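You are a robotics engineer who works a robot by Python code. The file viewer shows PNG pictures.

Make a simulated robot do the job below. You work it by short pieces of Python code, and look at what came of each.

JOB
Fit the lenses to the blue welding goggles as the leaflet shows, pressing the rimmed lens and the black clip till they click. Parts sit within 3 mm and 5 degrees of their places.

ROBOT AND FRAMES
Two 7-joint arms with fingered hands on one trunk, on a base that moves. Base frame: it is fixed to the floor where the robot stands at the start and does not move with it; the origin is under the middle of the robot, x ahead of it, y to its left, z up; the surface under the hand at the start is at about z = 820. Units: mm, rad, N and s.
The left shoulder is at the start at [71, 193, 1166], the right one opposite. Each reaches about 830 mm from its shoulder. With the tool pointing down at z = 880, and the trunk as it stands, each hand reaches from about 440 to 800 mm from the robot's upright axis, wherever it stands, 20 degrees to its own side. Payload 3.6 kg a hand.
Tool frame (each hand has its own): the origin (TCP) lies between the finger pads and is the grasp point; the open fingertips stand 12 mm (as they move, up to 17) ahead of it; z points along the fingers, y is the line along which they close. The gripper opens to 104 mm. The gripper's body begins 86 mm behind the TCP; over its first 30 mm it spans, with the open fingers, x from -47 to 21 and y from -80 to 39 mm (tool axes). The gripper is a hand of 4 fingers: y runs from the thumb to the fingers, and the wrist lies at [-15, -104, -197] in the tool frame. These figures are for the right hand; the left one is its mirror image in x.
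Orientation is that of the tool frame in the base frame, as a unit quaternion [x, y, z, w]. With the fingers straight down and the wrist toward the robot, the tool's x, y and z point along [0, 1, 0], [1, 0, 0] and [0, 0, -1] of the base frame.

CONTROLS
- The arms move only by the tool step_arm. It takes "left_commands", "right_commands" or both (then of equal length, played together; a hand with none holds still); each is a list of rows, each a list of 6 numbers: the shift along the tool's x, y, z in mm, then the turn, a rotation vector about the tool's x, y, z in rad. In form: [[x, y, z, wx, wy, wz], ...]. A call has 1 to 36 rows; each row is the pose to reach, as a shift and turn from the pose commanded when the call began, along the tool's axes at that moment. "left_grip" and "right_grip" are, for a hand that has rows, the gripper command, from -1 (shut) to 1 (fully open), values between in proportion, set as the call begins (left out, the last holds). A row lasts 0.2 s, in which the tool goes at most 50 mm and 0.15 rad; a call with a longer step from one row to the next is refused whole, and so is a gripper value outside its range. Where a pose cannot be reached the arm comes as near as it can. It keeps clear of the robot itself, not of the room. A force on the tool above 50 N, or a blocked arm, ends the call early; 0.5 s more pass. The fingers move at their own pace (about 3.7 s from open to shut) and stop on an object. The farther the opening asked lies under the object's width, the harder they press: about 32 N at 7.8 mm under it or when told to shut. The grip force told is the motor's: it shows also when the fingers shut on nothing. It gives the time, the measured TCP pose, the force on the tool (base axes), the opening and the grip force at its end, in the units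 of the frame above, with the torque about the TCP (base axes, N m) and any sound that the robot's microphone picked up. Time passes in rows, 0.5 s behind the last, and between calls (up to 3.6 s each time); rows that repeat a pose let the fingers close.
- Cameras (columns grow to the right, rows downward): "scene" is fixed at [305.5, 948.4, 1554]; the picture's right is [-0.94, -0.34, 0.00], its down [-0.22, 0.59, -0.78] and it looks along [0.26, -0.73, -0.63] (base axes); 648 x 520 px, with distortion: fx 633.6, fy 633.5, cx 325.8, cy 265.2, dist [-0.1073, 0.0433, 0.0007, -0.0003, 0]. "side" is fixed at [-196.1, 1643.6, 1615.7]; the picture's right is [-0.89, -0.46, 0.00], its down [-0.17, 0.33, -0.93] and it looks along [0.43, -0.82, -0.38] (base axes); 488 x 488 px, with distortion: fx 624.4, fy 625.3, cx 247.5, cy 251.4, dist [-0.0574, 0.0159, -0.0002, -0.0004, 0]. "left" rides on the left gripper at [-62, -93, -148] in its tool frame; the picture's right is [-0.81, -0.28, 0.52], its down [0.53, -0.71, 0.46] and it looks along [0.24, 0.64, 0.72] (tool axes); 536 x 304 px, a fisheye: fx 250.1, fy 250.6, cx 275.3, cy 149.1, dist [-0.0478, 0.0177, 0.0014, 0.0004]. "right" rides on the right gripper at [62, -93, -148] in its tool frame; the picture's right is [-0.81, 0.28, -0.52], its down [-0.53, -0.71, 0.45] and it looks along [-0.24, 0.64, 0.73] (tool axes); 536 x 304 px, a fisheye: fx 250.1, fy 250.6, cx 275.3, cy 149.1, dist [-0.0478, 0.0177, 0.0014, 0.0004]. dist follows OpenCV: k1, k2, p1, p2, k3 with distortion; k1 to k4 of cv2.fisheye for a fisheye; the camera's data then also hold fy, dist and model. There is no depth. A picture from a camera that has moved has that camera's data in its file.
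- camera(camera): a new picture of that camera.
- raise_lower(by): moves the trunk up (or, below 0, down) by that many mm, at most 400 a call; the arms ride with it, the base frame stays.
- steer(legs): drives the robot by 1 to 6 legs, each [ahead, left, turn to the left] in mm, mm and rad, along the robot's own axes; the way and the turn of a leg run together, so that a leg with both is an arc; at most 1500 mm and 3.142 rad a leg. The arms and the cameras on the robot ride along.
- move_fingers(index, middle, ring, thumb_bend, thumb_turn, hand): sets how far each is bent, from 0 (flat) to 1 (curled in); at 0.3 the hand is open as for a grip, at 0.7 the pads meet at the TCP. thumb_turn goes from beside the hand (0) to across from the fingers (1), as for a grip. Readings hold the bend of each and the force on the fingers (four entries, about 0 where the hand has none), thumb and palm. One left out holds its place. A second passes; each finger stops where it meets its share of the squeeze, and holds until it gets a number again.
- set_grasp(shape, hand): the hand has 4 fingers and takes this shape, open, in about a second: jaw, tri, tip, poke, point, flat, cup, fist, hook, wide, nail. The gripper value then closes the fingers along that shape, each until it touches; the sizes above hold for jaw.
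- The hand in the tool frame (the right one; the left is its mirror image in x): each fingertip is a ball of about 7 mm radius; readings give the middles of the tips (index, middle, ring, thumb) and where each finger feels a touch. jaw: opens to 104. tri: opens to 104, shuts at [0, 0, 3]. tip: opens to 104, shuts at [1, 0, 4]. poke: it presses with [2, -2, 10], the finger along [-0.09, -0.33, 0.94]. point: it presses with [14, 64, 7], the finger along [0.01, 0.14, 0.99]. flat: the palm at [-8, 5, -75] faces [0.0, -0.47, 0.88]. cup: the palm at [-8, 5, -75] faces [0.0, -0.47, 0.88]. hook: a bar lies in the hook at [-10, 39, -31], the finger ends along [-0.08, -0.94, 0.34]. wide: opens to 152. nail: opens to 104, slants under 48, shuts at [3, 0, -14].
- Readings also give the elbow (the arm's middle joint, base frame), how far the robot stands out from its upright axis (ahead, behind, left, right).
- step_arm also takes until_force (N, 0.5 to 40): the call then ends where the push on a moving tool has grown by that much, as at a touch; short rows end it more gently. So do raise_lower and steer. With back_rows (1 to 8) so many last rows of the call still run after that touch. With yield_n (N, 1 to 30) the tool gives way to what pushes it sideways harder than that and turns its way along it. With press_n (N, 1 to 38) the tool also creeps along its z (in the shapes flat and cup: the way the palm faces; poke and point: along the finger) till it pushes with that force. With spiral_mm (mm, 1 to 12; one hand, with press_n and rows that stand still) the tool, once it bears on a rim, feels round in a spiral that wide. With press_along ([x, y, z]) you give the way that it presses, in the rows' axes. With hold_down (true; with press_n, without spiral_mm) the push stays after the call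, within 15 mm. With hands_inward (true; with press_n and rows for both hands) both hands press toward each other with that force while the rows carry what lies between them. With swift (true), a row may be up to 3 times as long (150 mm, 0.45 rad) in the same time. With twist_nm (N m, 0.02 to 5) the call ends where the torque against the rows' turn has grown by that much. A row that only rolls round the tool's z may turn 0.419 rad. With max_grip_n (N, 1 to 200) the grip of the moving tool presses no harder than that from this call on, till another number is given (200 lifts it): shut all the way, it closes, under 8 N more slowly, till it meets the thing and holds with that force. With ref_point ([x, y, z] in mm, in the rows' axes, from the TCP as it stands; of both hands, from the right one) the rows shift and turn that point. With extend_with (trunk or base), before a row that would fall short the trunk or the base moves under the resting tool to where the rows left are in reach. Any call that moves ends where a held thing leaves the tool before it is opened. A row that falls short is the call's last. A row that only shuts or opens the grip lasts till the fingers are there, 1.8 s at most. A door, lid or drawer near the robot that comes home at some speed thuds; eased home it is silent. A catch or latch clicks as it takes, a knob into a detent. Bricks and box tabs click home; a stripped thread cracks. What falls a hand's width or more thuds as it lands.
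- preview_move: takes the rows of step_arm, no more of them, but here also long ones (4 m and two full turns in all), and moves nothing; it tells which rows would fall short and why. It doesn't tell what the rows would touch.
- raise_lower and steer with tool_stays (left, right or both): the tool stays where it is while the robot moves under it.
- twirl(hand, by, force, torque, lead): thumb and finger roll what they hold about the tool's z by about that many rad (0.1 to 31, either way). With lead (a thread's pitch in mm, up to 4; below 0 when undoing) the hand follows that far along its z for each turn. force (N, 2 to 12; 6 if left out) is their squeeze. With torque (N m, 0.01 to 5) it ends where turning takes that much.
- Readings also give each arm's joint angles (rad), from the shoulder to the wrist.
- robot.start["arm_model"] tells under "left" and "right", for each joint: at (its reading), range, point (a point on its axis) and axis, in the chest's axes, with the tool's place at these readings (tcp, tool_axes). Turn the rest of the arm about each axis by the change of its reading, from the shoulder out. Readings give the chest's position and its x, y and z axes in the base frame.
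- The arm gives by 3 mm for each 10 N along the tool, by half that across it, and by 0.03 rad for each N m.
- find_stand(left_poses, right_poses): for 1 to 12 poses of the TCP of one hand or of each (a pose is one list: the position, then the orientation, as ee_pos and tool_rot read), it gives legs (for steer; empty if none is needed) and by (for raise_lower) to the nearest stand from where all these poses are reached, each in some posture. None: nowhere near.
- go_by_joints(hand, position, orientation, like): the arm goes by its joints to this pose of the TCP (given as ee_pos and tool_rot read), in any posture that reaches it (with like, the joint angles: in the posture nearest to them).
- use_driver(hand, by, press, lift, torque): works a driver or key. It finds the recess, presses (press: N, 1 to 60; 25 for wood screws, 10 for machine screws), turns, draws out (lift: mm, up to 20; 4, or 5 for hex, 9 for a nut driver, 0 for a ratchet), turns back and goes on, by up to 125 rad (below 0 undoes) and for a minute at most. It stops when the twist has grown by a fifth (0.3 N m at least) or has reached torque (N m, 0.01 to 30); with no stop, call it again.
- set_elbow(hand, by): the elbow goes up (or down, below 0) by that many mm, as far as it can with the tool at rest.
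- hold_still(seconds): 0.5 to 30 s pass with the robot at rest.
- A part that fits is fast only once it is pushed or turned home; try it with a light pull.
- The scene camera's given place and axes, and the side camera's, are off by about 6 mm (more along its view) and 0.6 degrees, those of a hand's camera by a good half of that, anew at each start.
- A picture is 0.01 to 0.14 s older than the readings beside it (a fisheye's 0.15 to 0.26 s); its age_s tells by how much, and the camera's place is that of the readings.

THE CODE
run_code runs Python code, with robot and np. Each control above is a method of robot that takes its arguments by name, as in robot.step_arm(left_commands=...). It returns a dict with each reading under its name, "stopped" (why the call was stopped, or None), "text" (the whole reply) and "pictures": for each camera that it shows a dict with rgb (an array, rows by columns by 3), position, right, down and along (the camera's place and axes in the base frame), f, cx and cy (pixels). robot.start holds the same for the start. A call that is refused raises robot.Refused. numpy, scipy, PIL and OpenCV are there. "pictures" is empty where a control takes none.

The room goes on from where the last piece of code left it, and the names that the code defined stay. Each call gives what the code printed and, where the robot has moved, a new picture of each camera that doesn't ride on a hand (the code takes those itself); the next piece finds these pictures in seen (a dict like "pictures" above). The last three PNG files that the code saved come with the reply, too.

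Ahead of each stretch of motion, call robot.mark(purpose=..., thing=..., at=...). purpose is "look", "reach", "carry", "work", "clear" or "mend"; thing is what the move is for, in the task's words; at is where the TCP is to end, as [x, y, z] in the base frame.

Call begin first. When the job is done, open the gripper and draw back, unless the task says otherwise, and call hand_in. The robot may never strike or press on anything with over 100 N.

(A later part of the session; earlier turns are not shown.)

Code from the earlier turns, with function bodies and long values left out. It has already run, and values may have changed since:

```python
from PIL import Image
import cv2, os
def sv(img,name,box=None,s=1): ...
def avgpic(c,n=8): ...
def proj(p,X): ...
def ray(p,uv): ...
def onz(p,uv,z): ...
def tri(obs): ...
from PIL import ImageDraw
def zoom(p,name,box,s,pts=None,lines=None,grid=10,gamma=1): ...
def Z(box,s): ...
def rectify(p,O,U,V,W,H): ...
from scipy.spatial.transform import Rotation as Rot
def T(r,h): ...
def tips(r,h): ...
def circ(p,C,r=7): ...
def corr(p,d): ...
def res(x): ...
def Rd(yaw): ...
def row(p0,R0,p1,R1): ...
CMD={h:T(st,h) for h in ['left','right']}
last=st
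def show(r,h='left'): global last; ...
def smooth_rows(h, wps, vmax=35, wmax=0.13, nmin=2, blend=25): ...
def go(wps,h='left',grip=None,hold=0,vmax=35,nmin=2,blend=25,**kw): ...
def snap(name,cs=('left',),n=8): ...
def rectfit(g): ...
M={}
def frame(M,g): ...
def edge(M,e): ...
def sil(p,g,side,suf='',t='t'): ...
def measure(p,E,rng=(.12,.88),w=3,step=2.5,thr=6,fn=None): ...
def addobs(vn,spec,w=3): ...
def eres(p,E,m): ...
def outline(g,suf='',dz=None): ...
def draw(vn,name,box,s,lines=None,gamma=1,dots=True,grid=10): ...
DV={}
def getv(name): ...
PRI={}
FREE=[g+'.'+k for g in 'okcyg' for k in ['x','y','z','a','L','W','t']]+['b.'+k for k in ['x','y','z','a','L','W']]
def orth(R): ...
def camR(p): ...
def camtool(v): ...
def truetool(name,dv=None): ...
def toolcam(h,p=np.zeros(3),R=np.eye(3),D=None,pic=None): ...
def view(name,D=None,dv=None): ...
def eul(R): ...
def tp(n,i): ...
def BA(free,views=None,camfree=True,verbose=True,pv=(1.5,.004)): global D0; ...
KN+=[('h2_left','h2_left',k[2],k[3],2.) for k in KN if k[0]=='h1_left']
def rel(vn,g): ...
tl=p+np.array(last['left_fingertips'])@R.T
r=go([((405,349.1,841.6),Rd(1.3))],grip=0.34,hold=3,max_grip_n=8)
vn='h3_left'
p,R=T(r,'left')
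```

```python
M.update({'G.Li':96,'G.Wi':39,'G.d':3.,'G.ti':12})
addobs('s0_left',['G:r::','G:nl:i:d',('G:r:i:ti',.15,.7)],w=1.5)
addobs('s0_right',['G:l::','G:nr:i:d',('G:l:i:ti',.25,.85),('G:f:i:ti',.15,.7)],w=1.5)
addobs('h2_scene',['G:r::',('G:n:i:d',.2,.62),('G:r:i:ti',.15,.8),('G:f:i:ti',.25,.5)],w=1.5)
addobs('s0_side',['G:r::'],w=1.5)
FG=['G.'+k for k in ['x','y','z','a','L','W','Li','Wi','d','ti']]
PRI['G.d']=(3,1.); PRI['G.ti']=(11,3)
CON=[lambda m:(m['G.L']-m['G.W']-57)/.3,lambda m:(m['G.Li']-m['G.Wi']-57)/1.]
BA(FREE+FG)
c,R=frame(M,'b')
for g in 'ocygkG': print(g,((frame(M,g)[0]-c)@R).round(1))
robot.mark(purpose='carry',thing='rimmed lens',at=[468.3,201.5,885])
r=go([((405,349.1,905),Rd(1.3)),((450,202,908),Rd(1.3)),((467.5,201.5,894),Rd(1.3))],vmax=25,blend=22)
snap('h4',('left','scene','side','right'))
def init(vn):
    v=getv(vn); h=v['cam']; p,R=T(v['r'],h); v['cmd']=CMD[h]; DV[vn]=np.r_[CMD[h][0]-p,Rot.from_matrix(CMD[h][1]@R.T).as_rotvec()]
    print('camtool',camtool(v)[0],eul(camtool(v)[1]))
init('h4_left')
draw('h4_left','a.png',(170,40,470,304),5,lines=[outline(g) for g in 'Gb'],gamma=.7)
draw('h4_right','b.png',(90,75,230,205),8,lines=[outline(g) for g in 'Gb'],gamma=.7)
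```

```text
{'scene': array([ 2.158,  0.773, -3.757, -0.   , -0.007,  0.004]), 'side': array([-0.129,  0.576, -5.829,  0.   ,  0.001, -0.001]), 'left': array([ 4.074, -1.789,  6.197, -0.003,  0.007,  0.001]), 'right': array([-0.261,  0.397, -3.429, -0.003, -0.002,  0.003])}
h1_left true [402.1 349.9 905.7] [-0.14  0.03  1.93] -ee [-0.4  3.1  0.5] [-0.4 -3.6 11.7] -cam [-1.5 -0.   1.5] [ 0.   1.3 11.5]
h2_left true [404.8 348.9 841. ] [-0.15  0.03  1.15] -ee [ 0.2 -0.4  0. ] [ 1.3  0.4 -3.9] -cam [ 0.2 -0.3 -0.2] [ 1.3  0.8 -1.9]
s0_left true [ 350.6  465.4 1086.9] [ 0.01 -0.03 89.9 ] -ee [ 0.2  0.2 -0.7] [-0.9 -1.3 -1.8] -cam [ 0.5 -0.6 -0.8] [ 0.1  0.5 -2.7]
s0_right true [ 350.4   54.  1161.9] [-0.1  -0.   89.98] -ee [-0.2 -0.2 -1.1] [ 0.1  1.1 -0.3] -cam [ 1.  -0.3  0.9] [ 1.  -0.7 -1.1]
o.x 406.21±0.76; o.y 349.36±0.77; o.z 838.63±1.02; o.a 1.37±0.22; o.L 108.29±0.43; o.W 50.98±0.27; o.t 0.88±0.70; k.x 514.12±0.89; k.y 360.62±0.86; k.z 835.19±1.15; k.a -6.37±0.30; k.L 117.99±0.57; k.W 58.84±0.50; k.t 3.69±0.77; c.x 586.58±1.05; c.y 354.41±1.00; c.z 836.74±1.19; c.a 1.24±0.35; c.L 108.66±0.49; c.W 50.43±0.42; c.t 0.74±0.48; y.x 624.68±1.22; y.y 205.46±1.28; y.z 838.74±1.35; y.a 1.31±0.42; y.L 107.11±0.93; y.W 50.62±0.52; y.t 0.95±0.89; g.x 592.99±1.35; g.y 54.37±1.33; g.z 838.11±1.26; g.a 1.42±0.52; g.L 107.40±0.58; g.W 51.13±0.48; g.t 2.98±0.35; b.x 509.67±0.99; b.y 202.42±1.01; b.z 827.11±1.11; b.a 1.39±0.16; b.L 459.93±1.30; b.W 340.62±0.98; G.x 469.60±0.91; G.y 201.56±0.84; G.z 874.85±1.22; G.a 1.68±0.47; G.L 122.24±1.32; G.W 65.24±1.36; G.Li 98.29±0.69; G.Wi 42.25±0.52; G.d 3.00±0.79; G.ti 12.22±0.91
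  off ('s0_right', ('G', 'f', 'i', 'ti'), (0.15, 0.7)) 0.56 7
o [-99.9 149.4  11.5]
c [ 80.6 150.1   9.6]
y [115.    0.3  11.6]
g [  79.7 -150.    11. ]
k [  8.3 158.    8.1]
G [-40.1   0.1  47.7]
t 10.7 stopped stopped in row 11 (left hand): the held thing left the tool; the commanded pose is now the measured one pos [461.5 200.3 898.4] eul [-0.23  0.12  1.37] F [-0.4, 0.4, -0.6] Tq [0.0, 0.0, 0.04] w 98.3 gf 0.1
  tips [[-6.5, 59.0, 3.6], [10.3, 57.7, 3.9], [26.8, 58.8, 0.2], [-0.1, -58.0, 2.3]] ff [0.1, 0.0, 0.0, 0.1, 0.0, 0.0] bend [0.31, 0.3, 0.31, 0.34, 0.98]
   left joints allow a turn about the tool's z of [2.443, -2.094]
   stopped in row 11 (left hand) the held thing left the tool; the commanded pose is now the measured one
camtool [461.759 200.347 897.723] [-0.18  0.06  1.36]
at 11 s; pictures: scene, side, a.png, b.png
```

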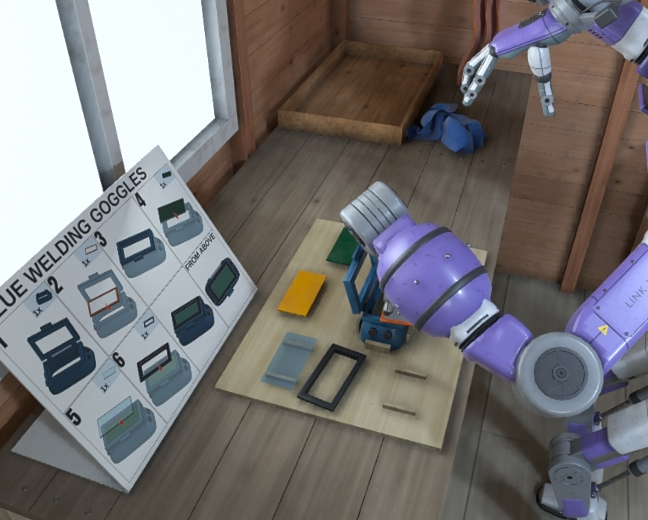

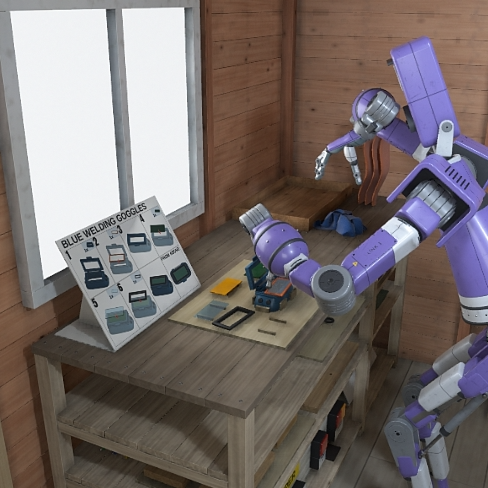

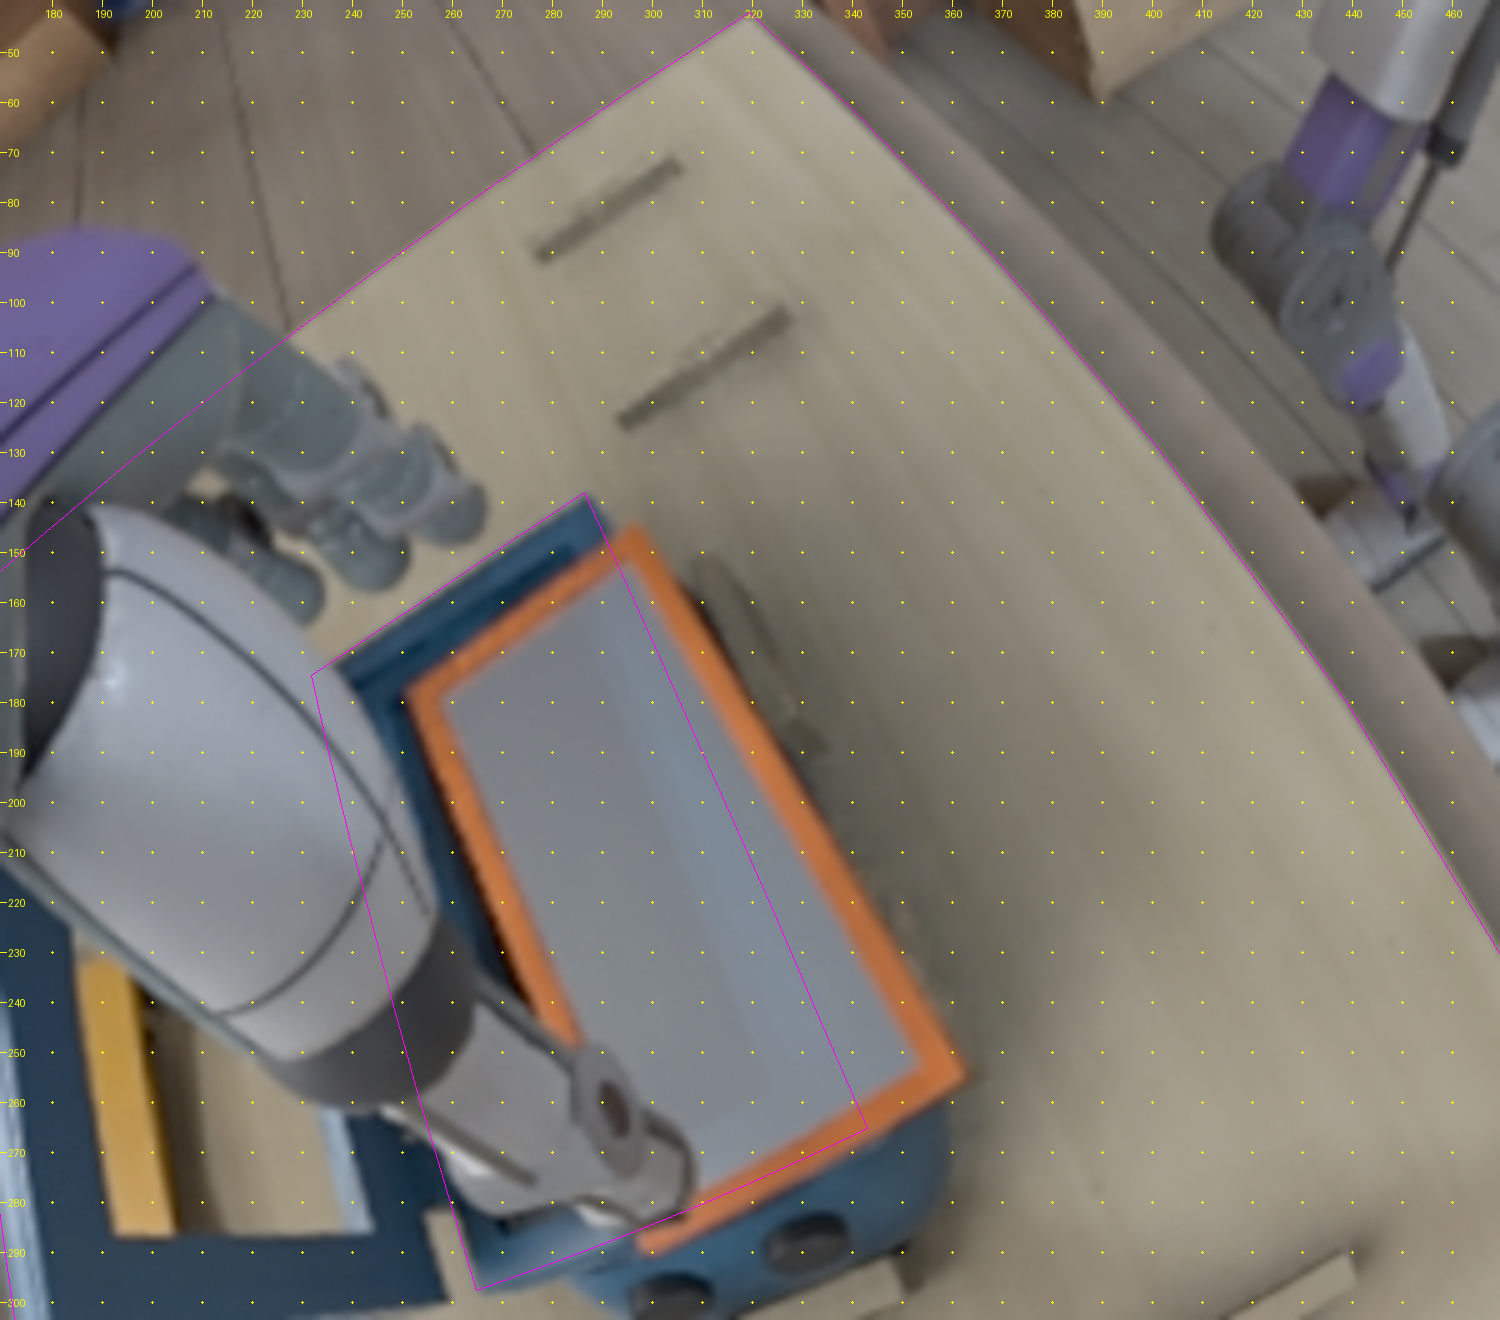

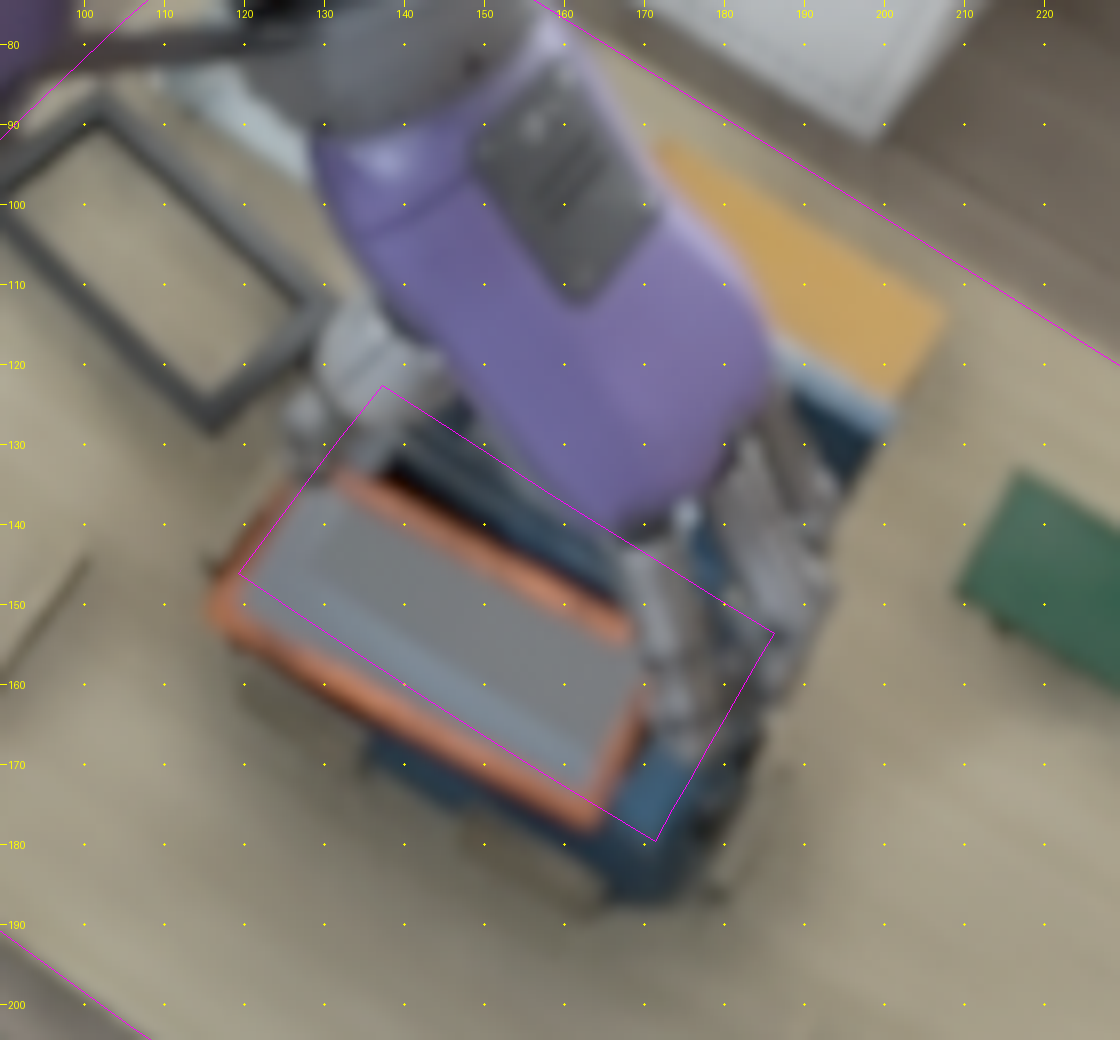

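```python
def newobj(g,src,**kw):
    for k in list(M):
        if k.startswith(src+'.'): M[g+k[len(src):]]=M[k]
    M.setdefault(g+'.rx',0.); M.setdefault(g+'.ry',0.)
    for k,v in kw.items(): M[g+'.'+k]=v
v=view('h4_left'); Zl=Z((170,40),5)
cs=onz(v,[Zl(403,690),Zl(636,523),Zl(966,1070),Zl(640,1255)],877.5); print(cs)
u=(cs[3]+cs[2]-cs[0]-cs[1])/2
newobj('o1','o',x=cs[:,0].mean(),y=cs[:,1].mean(),z=877.5,a=np.degrees(np.arctan2(-u[0],u[1])))
DV['h4_right']=DV['s0_right'].copy()
addobs('h4_left',['o1:nr',('o1:l',.1,.7),('o1:f',.08,.6),('b:n',.03,.8),('b:r',.03,.45),('G:r::',.08,.85)],w=2)
addobs('h4_right',['o1:n',('o1:f',.2,.85),('b:nr',.05,.95),('b:f',.05,.65),'g:nflr'],w=1.5)
KN+=[('h4_left','h4_left',tp('h4_left',i),np.array(uv),.6) for i,uv in [(0,(258.7,140.8)),(1,(243.8,150.2)),(2,(227,157.5))]]
BA(FREE+FG+['o1.'+k for k in ['x','y','z','a','rx','ry']])
p,R=truetool('h4_left'); tl=p+np.array(last['left_fingertips'])@R.T
draw('h4_left','a.png',(200,110,380,304),7,lines=[outline(g) for g in ['G','o1']]+[circ(view('h4_left'),c) for c in tl],gamma=.7)
draw('h4_side','b.png',(238,248,310,320),14,lines=[outline(g) for g in ['o1']],gamma=.7)
draw('h4_scene','c.png',(340,280,430,360),12,lines=[outline(g) for g in ['o1']],gamma=.7)
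```

```text
[[483.303 158.502 877.5  ]
 [431.75  154.038 877.5  ]
 [419.476 260.746 877.5  ]
 [471.246 266.745 877.5  ]]
{'scene': array([ 2.297,  0.798, -3.816, -0.   , -0.007,  0.003]), 'side': array([ 0.093,  0.682, -6.203,  0.   ,  0.001, -0.002]), 'left': array([ 4.04 , -1.907,  6.088, -0.004,  0.008,  0.002]), 'right': array([-0.475,  0.305, -2.92 , -0.004, -0.001,  0.003])}
h1_left true [402.2 349.8 905.5] [-0.18  0.04  2.01] -ee [-0.3  3.   0.3] [-1.1 -3.3 13. ] -cam [-1.5 -0.1  1.3] [-0.6  1.6 12.9]
h2_left true [404.8 348.7 840.8] [-0.18  0.02  1.22] -ee [ 0.2 -0.6 -0.2] [ 0.8  0.4 -2.6] -cam [ 0.2 -0.5 -0.4] [ 0.8  0.7 -0.7]
h4_left true [461.5 200.3 898.8] [-0.11  0.09  1.23] -ee [ 0.  -0.   0.4] [ 2.  -0.4 -2.5] -cam [-0.2 -0.   1. ] [ 1.1  0.7 -2.3]
h4_right true [ 350.5   54.6 1161.5] [-0.14  0.09 89.99] -ee [-0.1  0.2 -1.5] [-1.6  0.4 -0.2] -cam [1.1 0.1 0.5] [-0.4 -1.2 -1.2]
s0_left true [ 350.6  465.5 1086.8] [-0.01 -0.06 89.96] -ee [ 0.2  0.3 -0.8] [-0.4 -1.6 -0.7] -cam [ 0.5 -0.6 -0.9] [ 0.6  0.1 -1.5]
s0_right true [ 350.1   54.  1162. ] [-0.07 -0.05 90.02] -ee [-0.5 -0.2 -1. ] [0.9 1.5 0.3] -cam [ 0.7 -0.2  1. ] [ 1.9 -0.3 -0.5]
o.x 406.07±0.69; o.y 349.28±0.71; o.z 838.42±0.96; o.a 1.41±0.21; o.L 108.30±0.42; o.W 50.97±0.27; o.t 0.93±0.69; k.x 514.03±0.81; k.y 360.58±0.78; k.z 834.85±1.07; k.a -6.34±0.30; k.L 118.04±0.56; k.W 58.85±0.50; k.t 3.67±0.77; c.x 586.49±0.96; c.y 354.43±0.91; c.z 836.42±1.12; c.a 1.26±0.34; c.L 108.69±0.48; c.W 50.43±0.42; c.t 0.73±0.48; y.x 624.68±1.07; y.y 205.43±1.17; y.z 838.36±1.28; y.a 1.34±0.42; y.L 107.14±0.92; y.W 50.62±0.51; y.t 0.94±0.88; g.x 592.98±1.10; g.y 54.29±1.12; g.z 837.77±1.11; g.a 1.63±0.42; g.L 107.07±0.50; g.W 51.13±0.42; g.t 3.06±0.34; b.x 509.65±0.83; b.y 202.33±0.86; b.z 826.78±1.02; b.a 1.43±0.14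; b.L 460.12±1.13; b.W 340.71±0.90; G.x 469.57±0.77; G.y 201.48±0.73; G.z 874.56±1.16; G.a 1.66±0.41; G.L 122.19±1.30; G.W 65.19±1.33; G.Li 98.28±0.69; G.Wi 42.25±0.52; G.d 3.01±0.79; G.ti 12.19±0.90; o1.x 450.70±0.73; o1.y 210.99±0.87; o1.z 879.02±1.18; o1.a 6.17±0.27; o1.rx 0.07±0.64; o1.ry -0.90±0.80
  off ('s0_right', ('G', 'f', 'i', 'ti'), (0.15, 0.7)) 0.55 7
at 11 s; pictures: a.png, b.png, c.png
```

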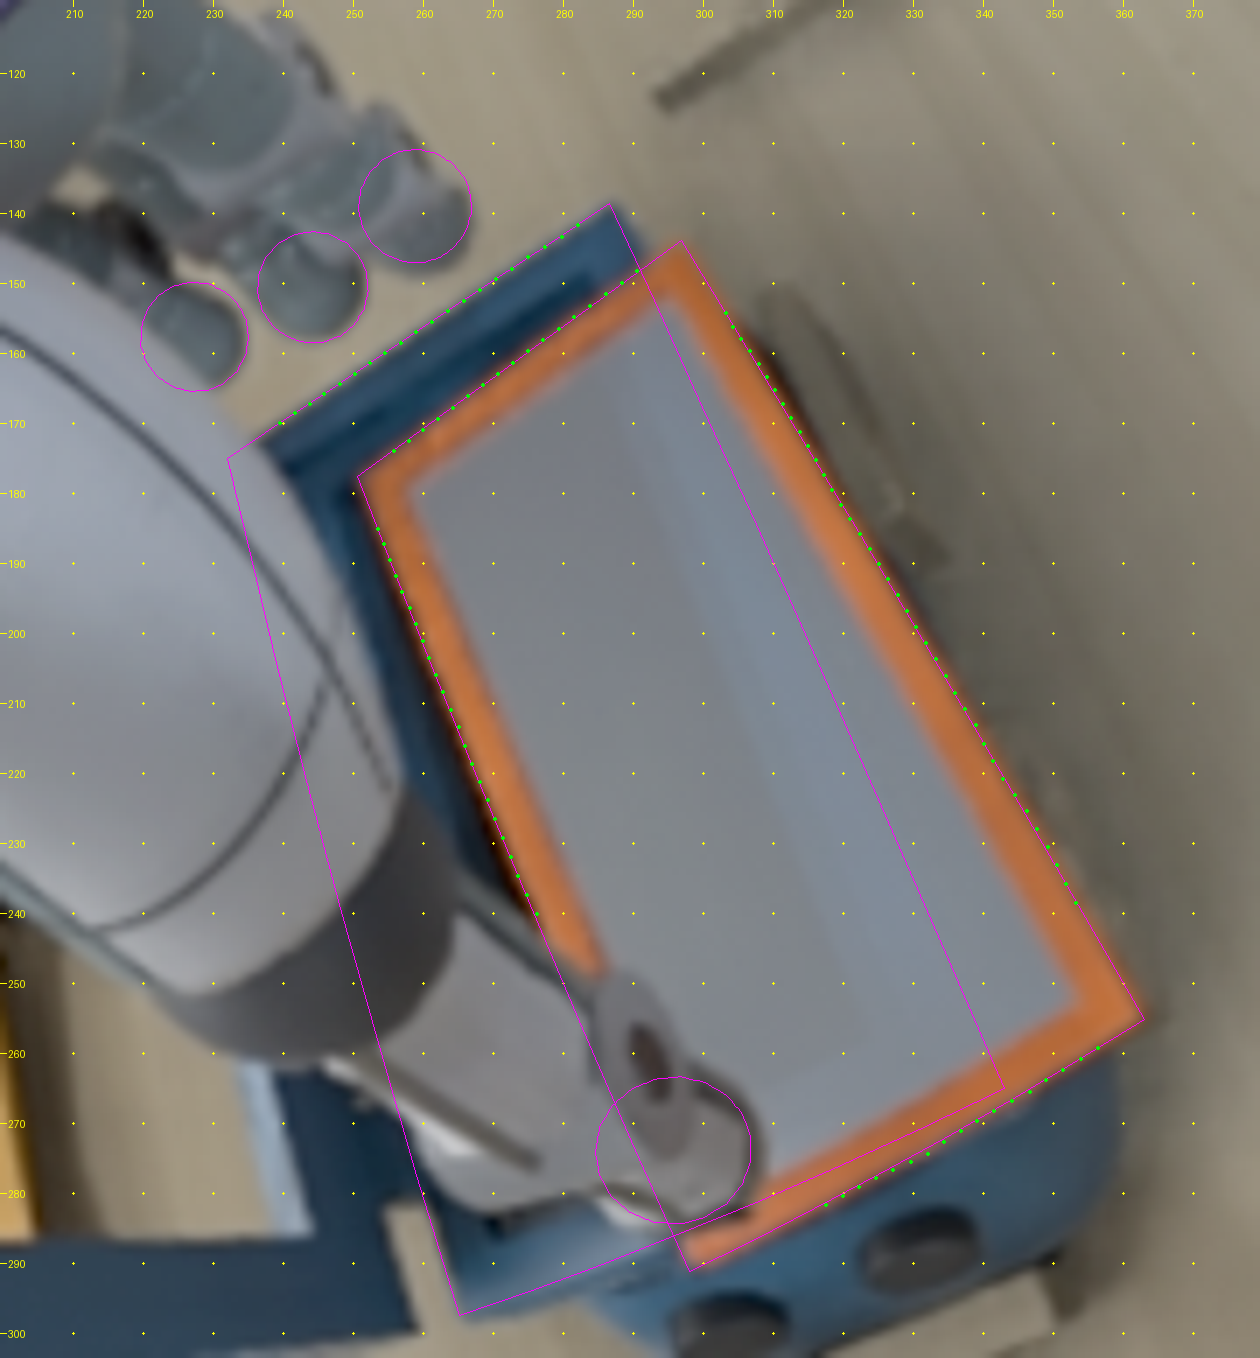

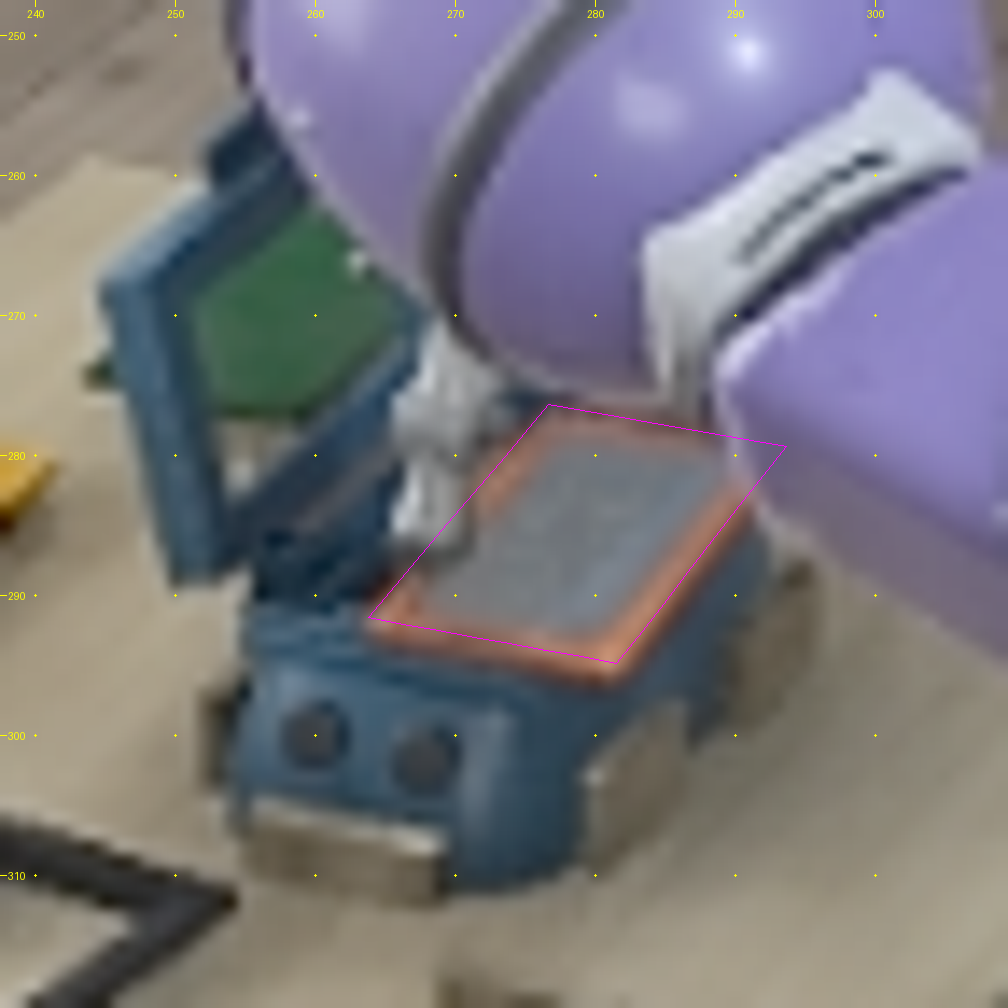

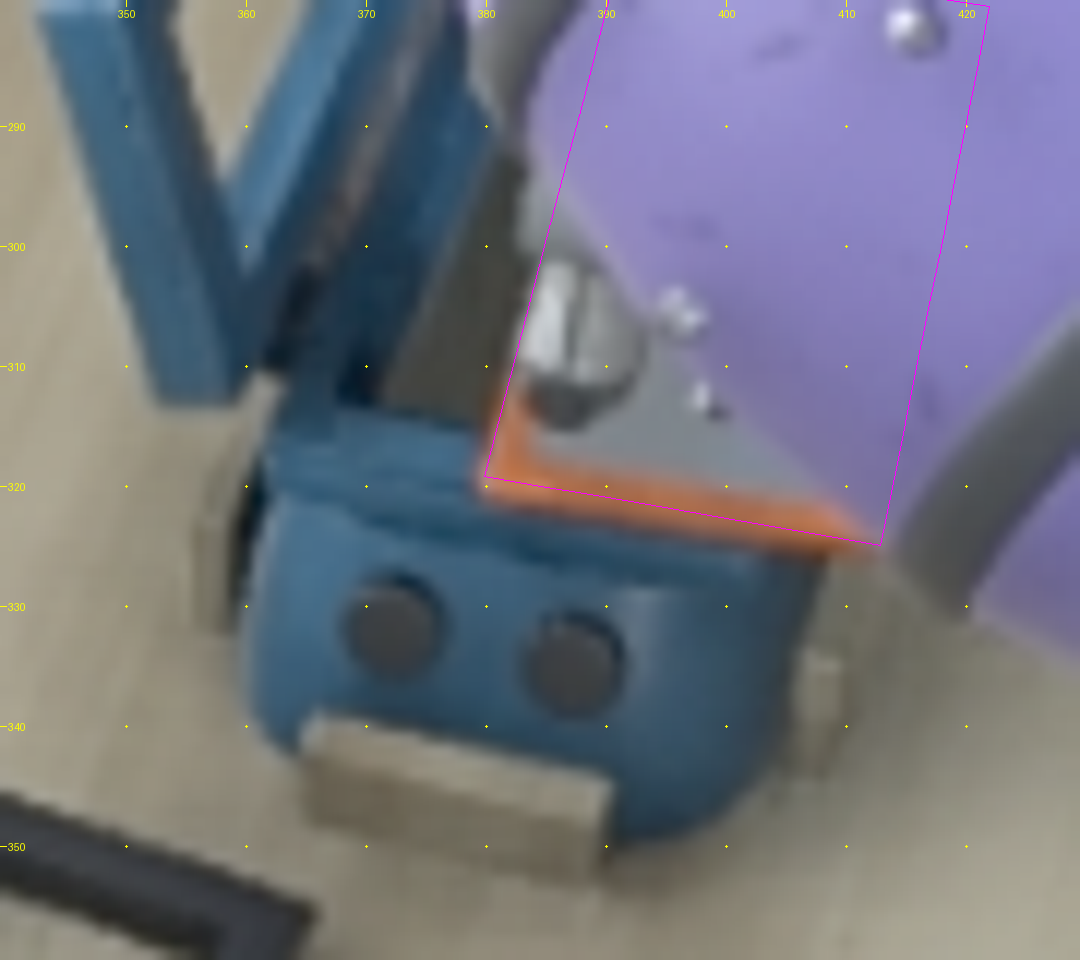

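```python
robot.mark(purpose='mend',thing='rimmed lens',at=[447.2,210,897])
r=go([((447.2,210,897),Rd(6.2))],grip=0.06,hold=1,vmax=12)
snap('h5',('left',)); init('h5_left')
addobs('h5_left',['o1:n',('b:n',.03,.8),('b:r',.03,.4)],w=2.5)
p,R=truetool('h5_left'); tl=p+np.array(last['left_fingertips'])@R.T
draw('h5_left','a.png',(200,110,380,304),6,lines=[outline(g) for g in ['G','o1']]+[circ(view('h5_left'),c) for c in tl],gamma=.7)
```

```text
t 12.1 stopped None pos [447.7 210.8 897.6] eul [-0.22  0.13  6.42] F [0.9, -0.6, -0.4] Tq [0.04, -0.04, 0.02] w 81.2 gf 0.1
  tips [[-6.0, 47.1, 4.1], [11.3, 48.3, 3.4], [27.7, 48.3, -0.4], [0.9, -48.3, 2.4]] ff [0.1, 0.0, 0.0, 0.0, 0.1, 0.1] bend [0.39, 0.39, 0.39, 0.39, 0.98]
   left joints allow a turn about the tool's z of [2.618, -1.92]
camtool [447.186 209.738 896.204] [-0.27  0.13  6.31]
at 12 s; pictures: scene, side, a.png
```

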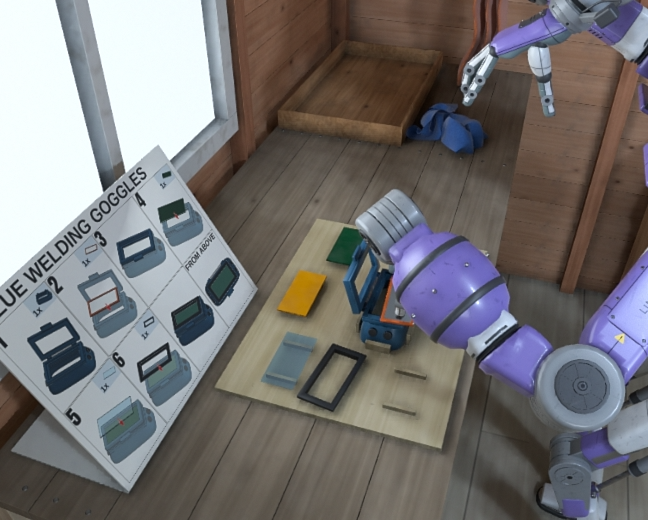

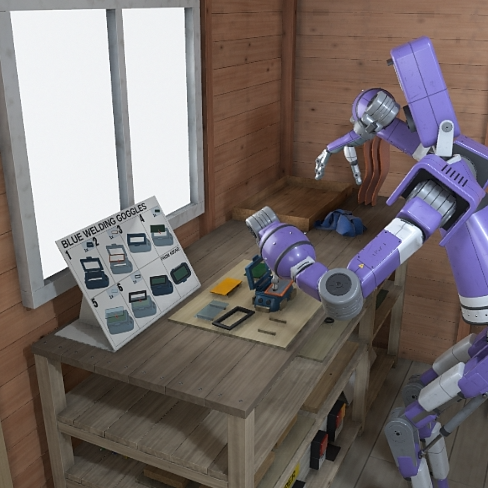

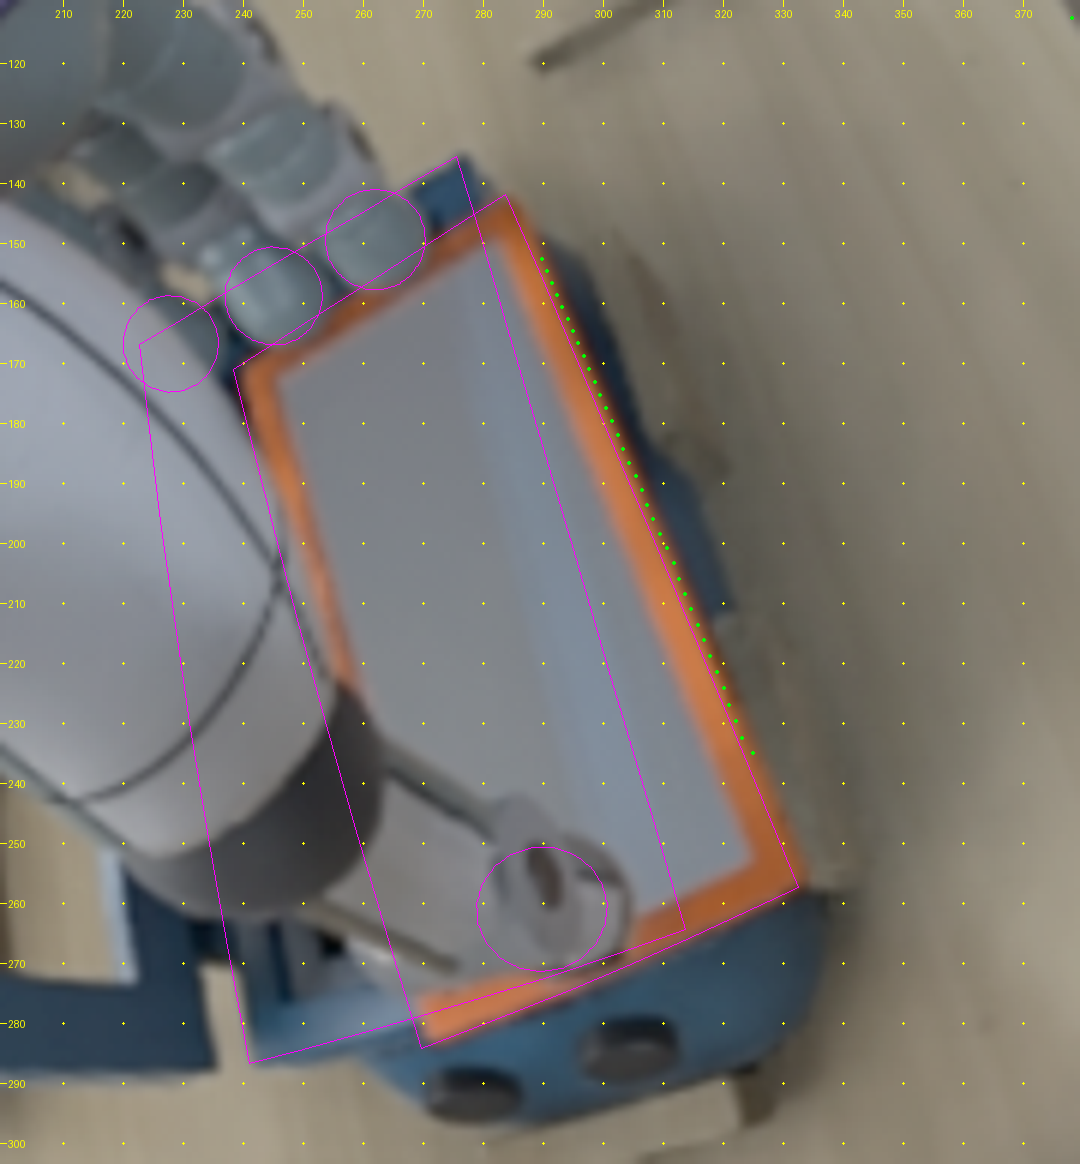

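```python
def Rt(yaw,rx=0,ry=0): return Rot.from_euler('xyz',[rx,ry,yaw],degrees=True).as_matrix()@np.diag([1.,-1,-1])
def rows_to(poses,h='left',grip=None,**kw):
    p0,R0=CMD[h]; a={h+'_commands':[row(p0,R0,p,R) for p,R in poses]}
    if grip is not None: a[h+'_grip']=float(grip)
    r=robot.step_arm(**a,**kw); CMD[h]=(np.array(poses[-1][0],float),poses[-1][1])
    if r['stopped'] or 'press_n' in kw or 'yield_n' in kw: CMD[h]=(np.r_[CMD[h][0][:2],T(r,h)[0][2]],poses[-1][1])
    show(r,h); return r
robot.mark(purpose='mend',thing='rimmed lens',at=[447.2,210,888])
R1=Rt(6.2,-.5)
r=rows_to([((447.2,210,z),R1) for z in [894,891.5,890.5,889.7,889,888.3,887.6,886.9,886.2]],until_force=2)
print(r['text'][:400])
snap('h6',('left','scene','side')); init('h6_left')
p,R=truetool('h6_left'); tl=p+np.array(last['left_fingertips'])@R.T
draw('h6_left','a.png',(200,110,380,304),6,lines=[outline(g) for g in ['G','o1']]+[circ(view('h6_left'),c) for c in tl],gamma=.7)
```

```text
t 13.8 stopped stopped in row 6 (left hand): the force on the tool changed by as much as was asked; the commanded pose now lies on the row's line, as far along as the tool got pos [448.3 209.5 890.5] eul [-0.69  0.04  6.42] F [0.2, 0.4, 0.9] Tq [-0.02, -0.03, 0.0] w 81.3 gf 0.0
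  tips [[-6.0, 47.1, 4.1], [11.3, 48.3, 3.4], [27.7, 48.3, -0.4], [0.9, -48.3, 2.4]] ff [0.0, 0.4, 0.0, 0.0, 0.1, 0.1] bend [0.39, 0.39, 0.39, 0.39, 0.99]
   left_touch [None, [6.6, 48.3, 12.6], None, None]
   left joints allow a turn about the tool's z of [2.618, -1.92]
   stopped in row 6 (left hand) the force on the tool changed by as much as was asked; the commanded pose now lies on the row's line, as far along as the tool got
clock: 13.8
left_ee_pos: [448.3, 209.5, 890.5]
left_tool_rot: [0.998, 0.056, 0.0, 0.006]
left_ft_force: [0.2, 0.4, 0.9]
left_wrist_torque: [-0.02, -0.03, 0.0]
left_gripper_width: 81.3
left_grasp_force: 0.0
left_shape: wide
left_bend: [0.39, 0.39, 0.39, 0.39, 0.99]
left_finger forces: [0.0, 0.4, 0.0, 0.0, 0.1, 0.1]
left_fingertips: [[-6.0, 47.1, 4.1], [11.3, 48.3, 3.4], [27.7, 48.3, -0.4], [0.9, -4
camtool [447.974 210.819 889.895] [-0.71  0.07  6.38]
at 14 s; pictures: scene, side, a.png
```

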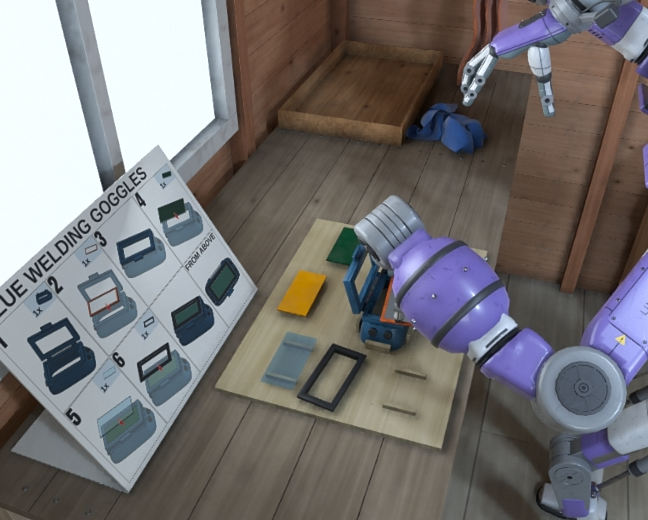

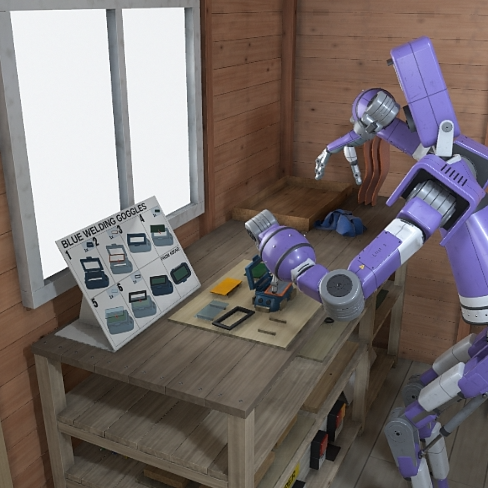

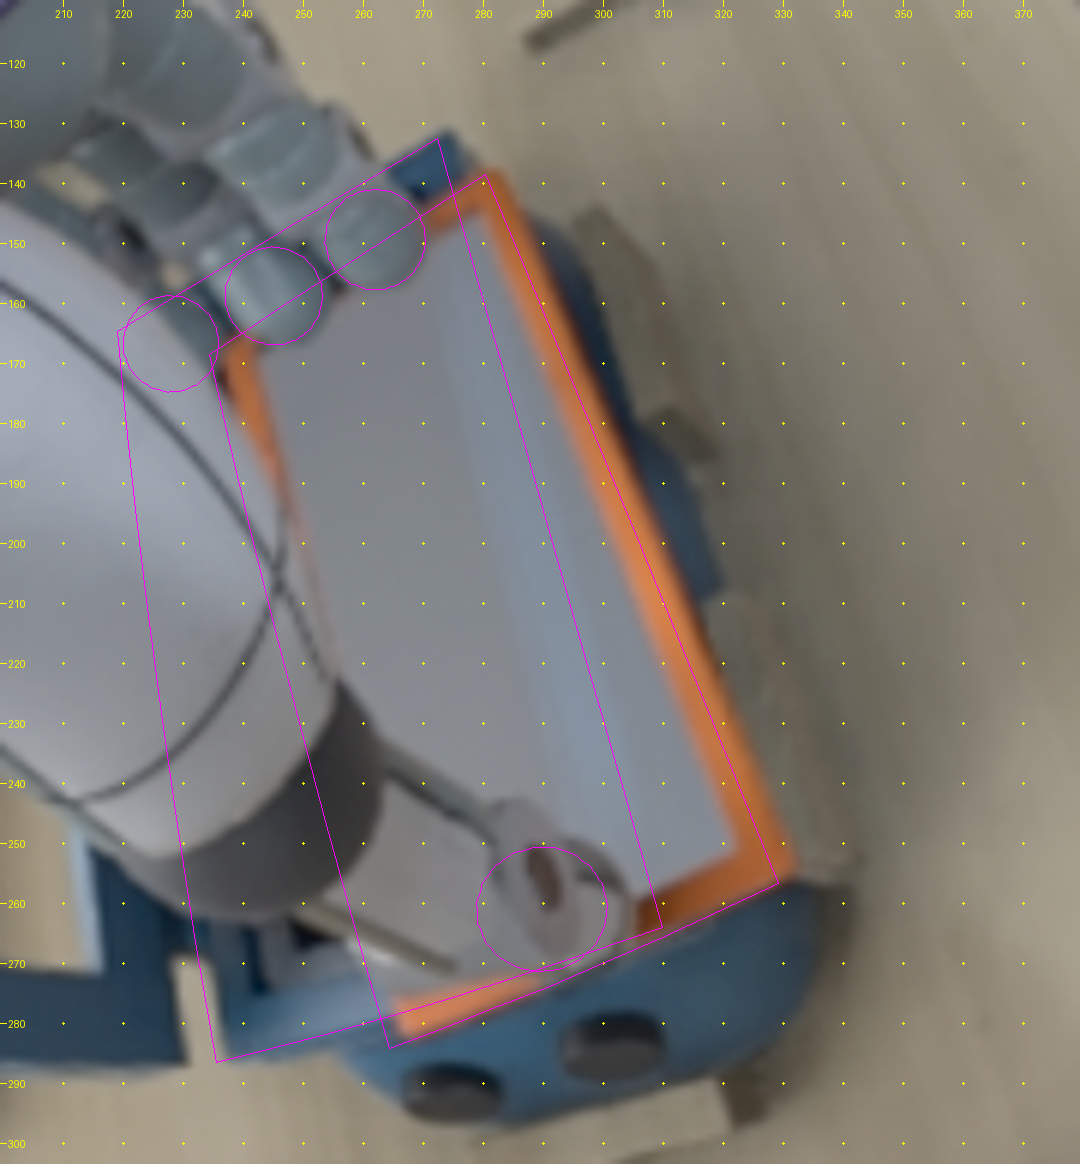

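```python
def ortho(vn,g,z=0,ext=(50,80),s=8,gamma=.7,rects=(),stretch=None):
    p=view(vn); c,R=frame(M,g)
    ys=np.arange(ext[1],-ext[1],-1/s); xs=np.arange(ext[0],-ext[0],-1/s); Y,X=np.meshgrid(ys,xs)
    W=c+np.c_[X.ravel(),Y.ravel(),np.full(X.size,z)]@R.T; uv=proj(p,W).astype(np.float32)
    im=cv2.remap(p['rgb'].astype(np.float32),uv[:,0].reshape(X.shape),uv[:,1].reshape(X.shape),cv2.INTER_CUBIC).clip(0,255)/255
    if stretch: im=(im/stretch).clip(0,1)
    im=Image.fromarray((255*im**gamma).astype(np.uint8)); d=ImageDraw.Draw(im)
    f=lambda x,y:((ext[1]-y)*s,(ext[0]-x)*s)
    for x in range(-ext[0]//10*10,ext[0],10): d.text((0,f(x,0)[1]-5),str(x),fill='yellow')
    for y in range(-ext[1]//10*10,ext[1],10):
        d.text((f(0,y)[0]-5,0),str(y),fill='yellow')
        for x in range(-ext[0]//10*10,ext[0],10): a,b=f(x,y); d.ellipse([a-1,b-1,a+1,b+1],fill='yellow')
    for W_,L_ in rects:
        for sx in(-1,1):
            for sy in(-1,1):
                d.line([f(sx*(W_/2-5),sy*L_/2),f(sx*W_/2,sy*L_/2),f(sx*W_/2,sy*(L_/2-5))],fill='magenta')
    return im
def stack(ims,name):
    W=max(i.width for i in ims); o=Image.new('RGB',(W,sum(i.height for i in ims))); y=0
    for i in ims: o.paste(i,(0,y)); y+=i.height
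    o.save(name)
DV['h6_left']=np.zeros(6)
M['o1.z']=877.8; M['o1.rx']=M['o1.ry']=0; M['o1.t']=2.5; M['o1.x']=451.2; M['o1.y']=210.3
for it in range(2):
    w=[2.5,1.5][it]
    addobs('h6_left',['o1:n',('o1:f',.03,.15),('o1:l',.08,.35),('b:n',.03,.8),('b:r',.03,.4)],w=w)
    addobs('h5_left',['o1:n',('o1:f',.05,.3),('o1:l',.08,.9),('b:n',.03,.8),('b:r',.03,.4)],w=w)
    addobs('h4_scene',[('o1:l',.2,.9)],w=1.5)
    BA(FREE+FG+['o1.'+k for k in ['x','y','z','a','t']],verbose=it)
stack([ortho(v,'G',rects=[(65,122),(52,109)],stretch=.6) for v in ['h4_left','h6_left']],'a.png')
stack([ortho(v,'G',rects=[(65,122),(52,109)],stretch=.7) for v in ['s0_left','s0_right']],'b.png')
stack([ortho(v,'G',rects=[(65,122),(52,109)],stretch=.7) for v in ['h2_scene','h4_scene']],'c.png')
```

```text
none h6_left ('o1', 'f', '', None)
{'scene': array([ 2.173,  1.03 , -4.083, -0.   , -0.007,  0.003]), 'side': array([ 0.039,  0.768, -6.869,  0.   ,  0.001, -0.002]), 'left': array([ 3.794, -1.735,  6.046, -0.003,  0.009,  0.003]), 'right': array([-0.542,  0.272, -3.216, -0.004, -0.001,  0.002])}
h1_left true [401.9 349.8 905.5] [-0.2   0.05  2.09] -ee [-0.6  3.   0.3] [-1.4 -3.2 14.4] -cam [-1.8 -0.1  1.3] [-0.9  1.7 14.2]
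h2_left true [404.5 348.7 840.8] [-0.2   0.02  1.29] -ee [-0.1 -0.6 -0.2] [ 0.5  0.3 -1.4] -cam [-0.1 -0.5 -0.4] [0.5 0.6 0.5]
h4_left true [461.4 200.2 898.7] [-0.13  0.18  1.28] -ee [-0.1 -0.1  0.3] [ 1.7  1.1 -1.7] -cam [-0.3 -0.2  0.9] [ 0.8  2.1 -1.5]
h4_right true [ 350.3   54.5 1161.4] [-0.15  0.1  89.99] -ee [-0.3  0.1 -1.6] [-1.8  0.2 -0.2] -cam [ 1.  -0.   0.4] [-0.5 -1.3 -1.1]
h5_left true [447.6 210.2 897.4] [-0.2   0.06  6.3 ] -ee [-0.1 -0.6 -0.2] [ 0.5 -1.2 -2.1] -cam [0.4 0.4 1.2] [ 1.4 -1.1 -0.2]
h6_left true [448.9 210.5 890. ] [-0.7   0.04  6.27] -ee [ 0.6  1.  -0.5] [-0.2 -0.1 -2.7] -cam [ 0.9 -0.3  0.1] [ 0.4 -0.5 -1.9]
s0_left true [ 350.5  465.5 1086.7] [-0.02 -0.05 90.02] -ee [ 0.1  0.3 -0.9] [-0.5 -1.7  0.4] -cam [ 0.4 -0.5 -0.9] [ 0.5  0.1 -0.4]
s0_right true [ 350.1   54.  1162. ] [-0.07 -0.05 90.01] -ee [-0.5 -0.2 -1. ] [0.9 1.7 0.2] -cam [ 0.6 -0.3  1.1] [ 1.9 -0.1 -0.7]
o.x 405.87±0.64; o.y 349.28±0.69; o.z 838.38±0.92; o.a 1.39±0.21; o.L 108.31±0.42; o.W 50.97±0.27; o.t 0.98±0.69; k.x 513.87±0.77; k.y 360.54±0.74; k.z 834.72±1.03; k.a -6.35±0.29; k.L 118.08±0.56; k.W 58.86±0.49; k.t 3.69±0.77; c.x 586.36±0.91; c.y 354.36±0.87; c.z 836.27±1.08; c.a 1.25±0.34; c.L 108.74±0.48; c.W 50.44±0.42; c.t 0.74±0.48; y.x 624.54±1.00; y.y 205.28±1.14; y.z 838.23±1.24; y.a 1.34±0.42; y.L 107.17±0.90; y.W 50.62±0.51; y.t 0.98±0.87; g.x 592.81±1.00; g.y 54.04±1.09; g.z 837.64±1.06; g.a 1.63±0.42; g.L 107.14±0.49; g.W 51.15±0.42; g.t 3.07±0.34; b.x 509.45±0.74; b.y 202.18±0.82; b.z 826.65±0.98; b.a 1.42±0.13; b.L 460.44±1.12; b.W 340.83±0.89; G.x 469.37±0.69; G.y 201.40±0.69; G.z 874.48±1.12; G.a 1.66±0.41; G.L 122.23±1.28; G.W 65.23±1.32; G.Li 98.33±0.68; G.Wi 42.26±0.51; G.d 3.03±0.79; G.ti 12.20±0.90; o1.x 451.05±0.62; o1.y 210.56±0.75; o1.z 878.45±0.83;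 o1.a 6.04±0.20; o1.t 2.62±0.52
  off ('s0_right', ('G', 'f', 'i', 'ti'), (0.15, 0.7)) 0.55 7
at 14 s; pictures: a.png, b.png, c.png
```

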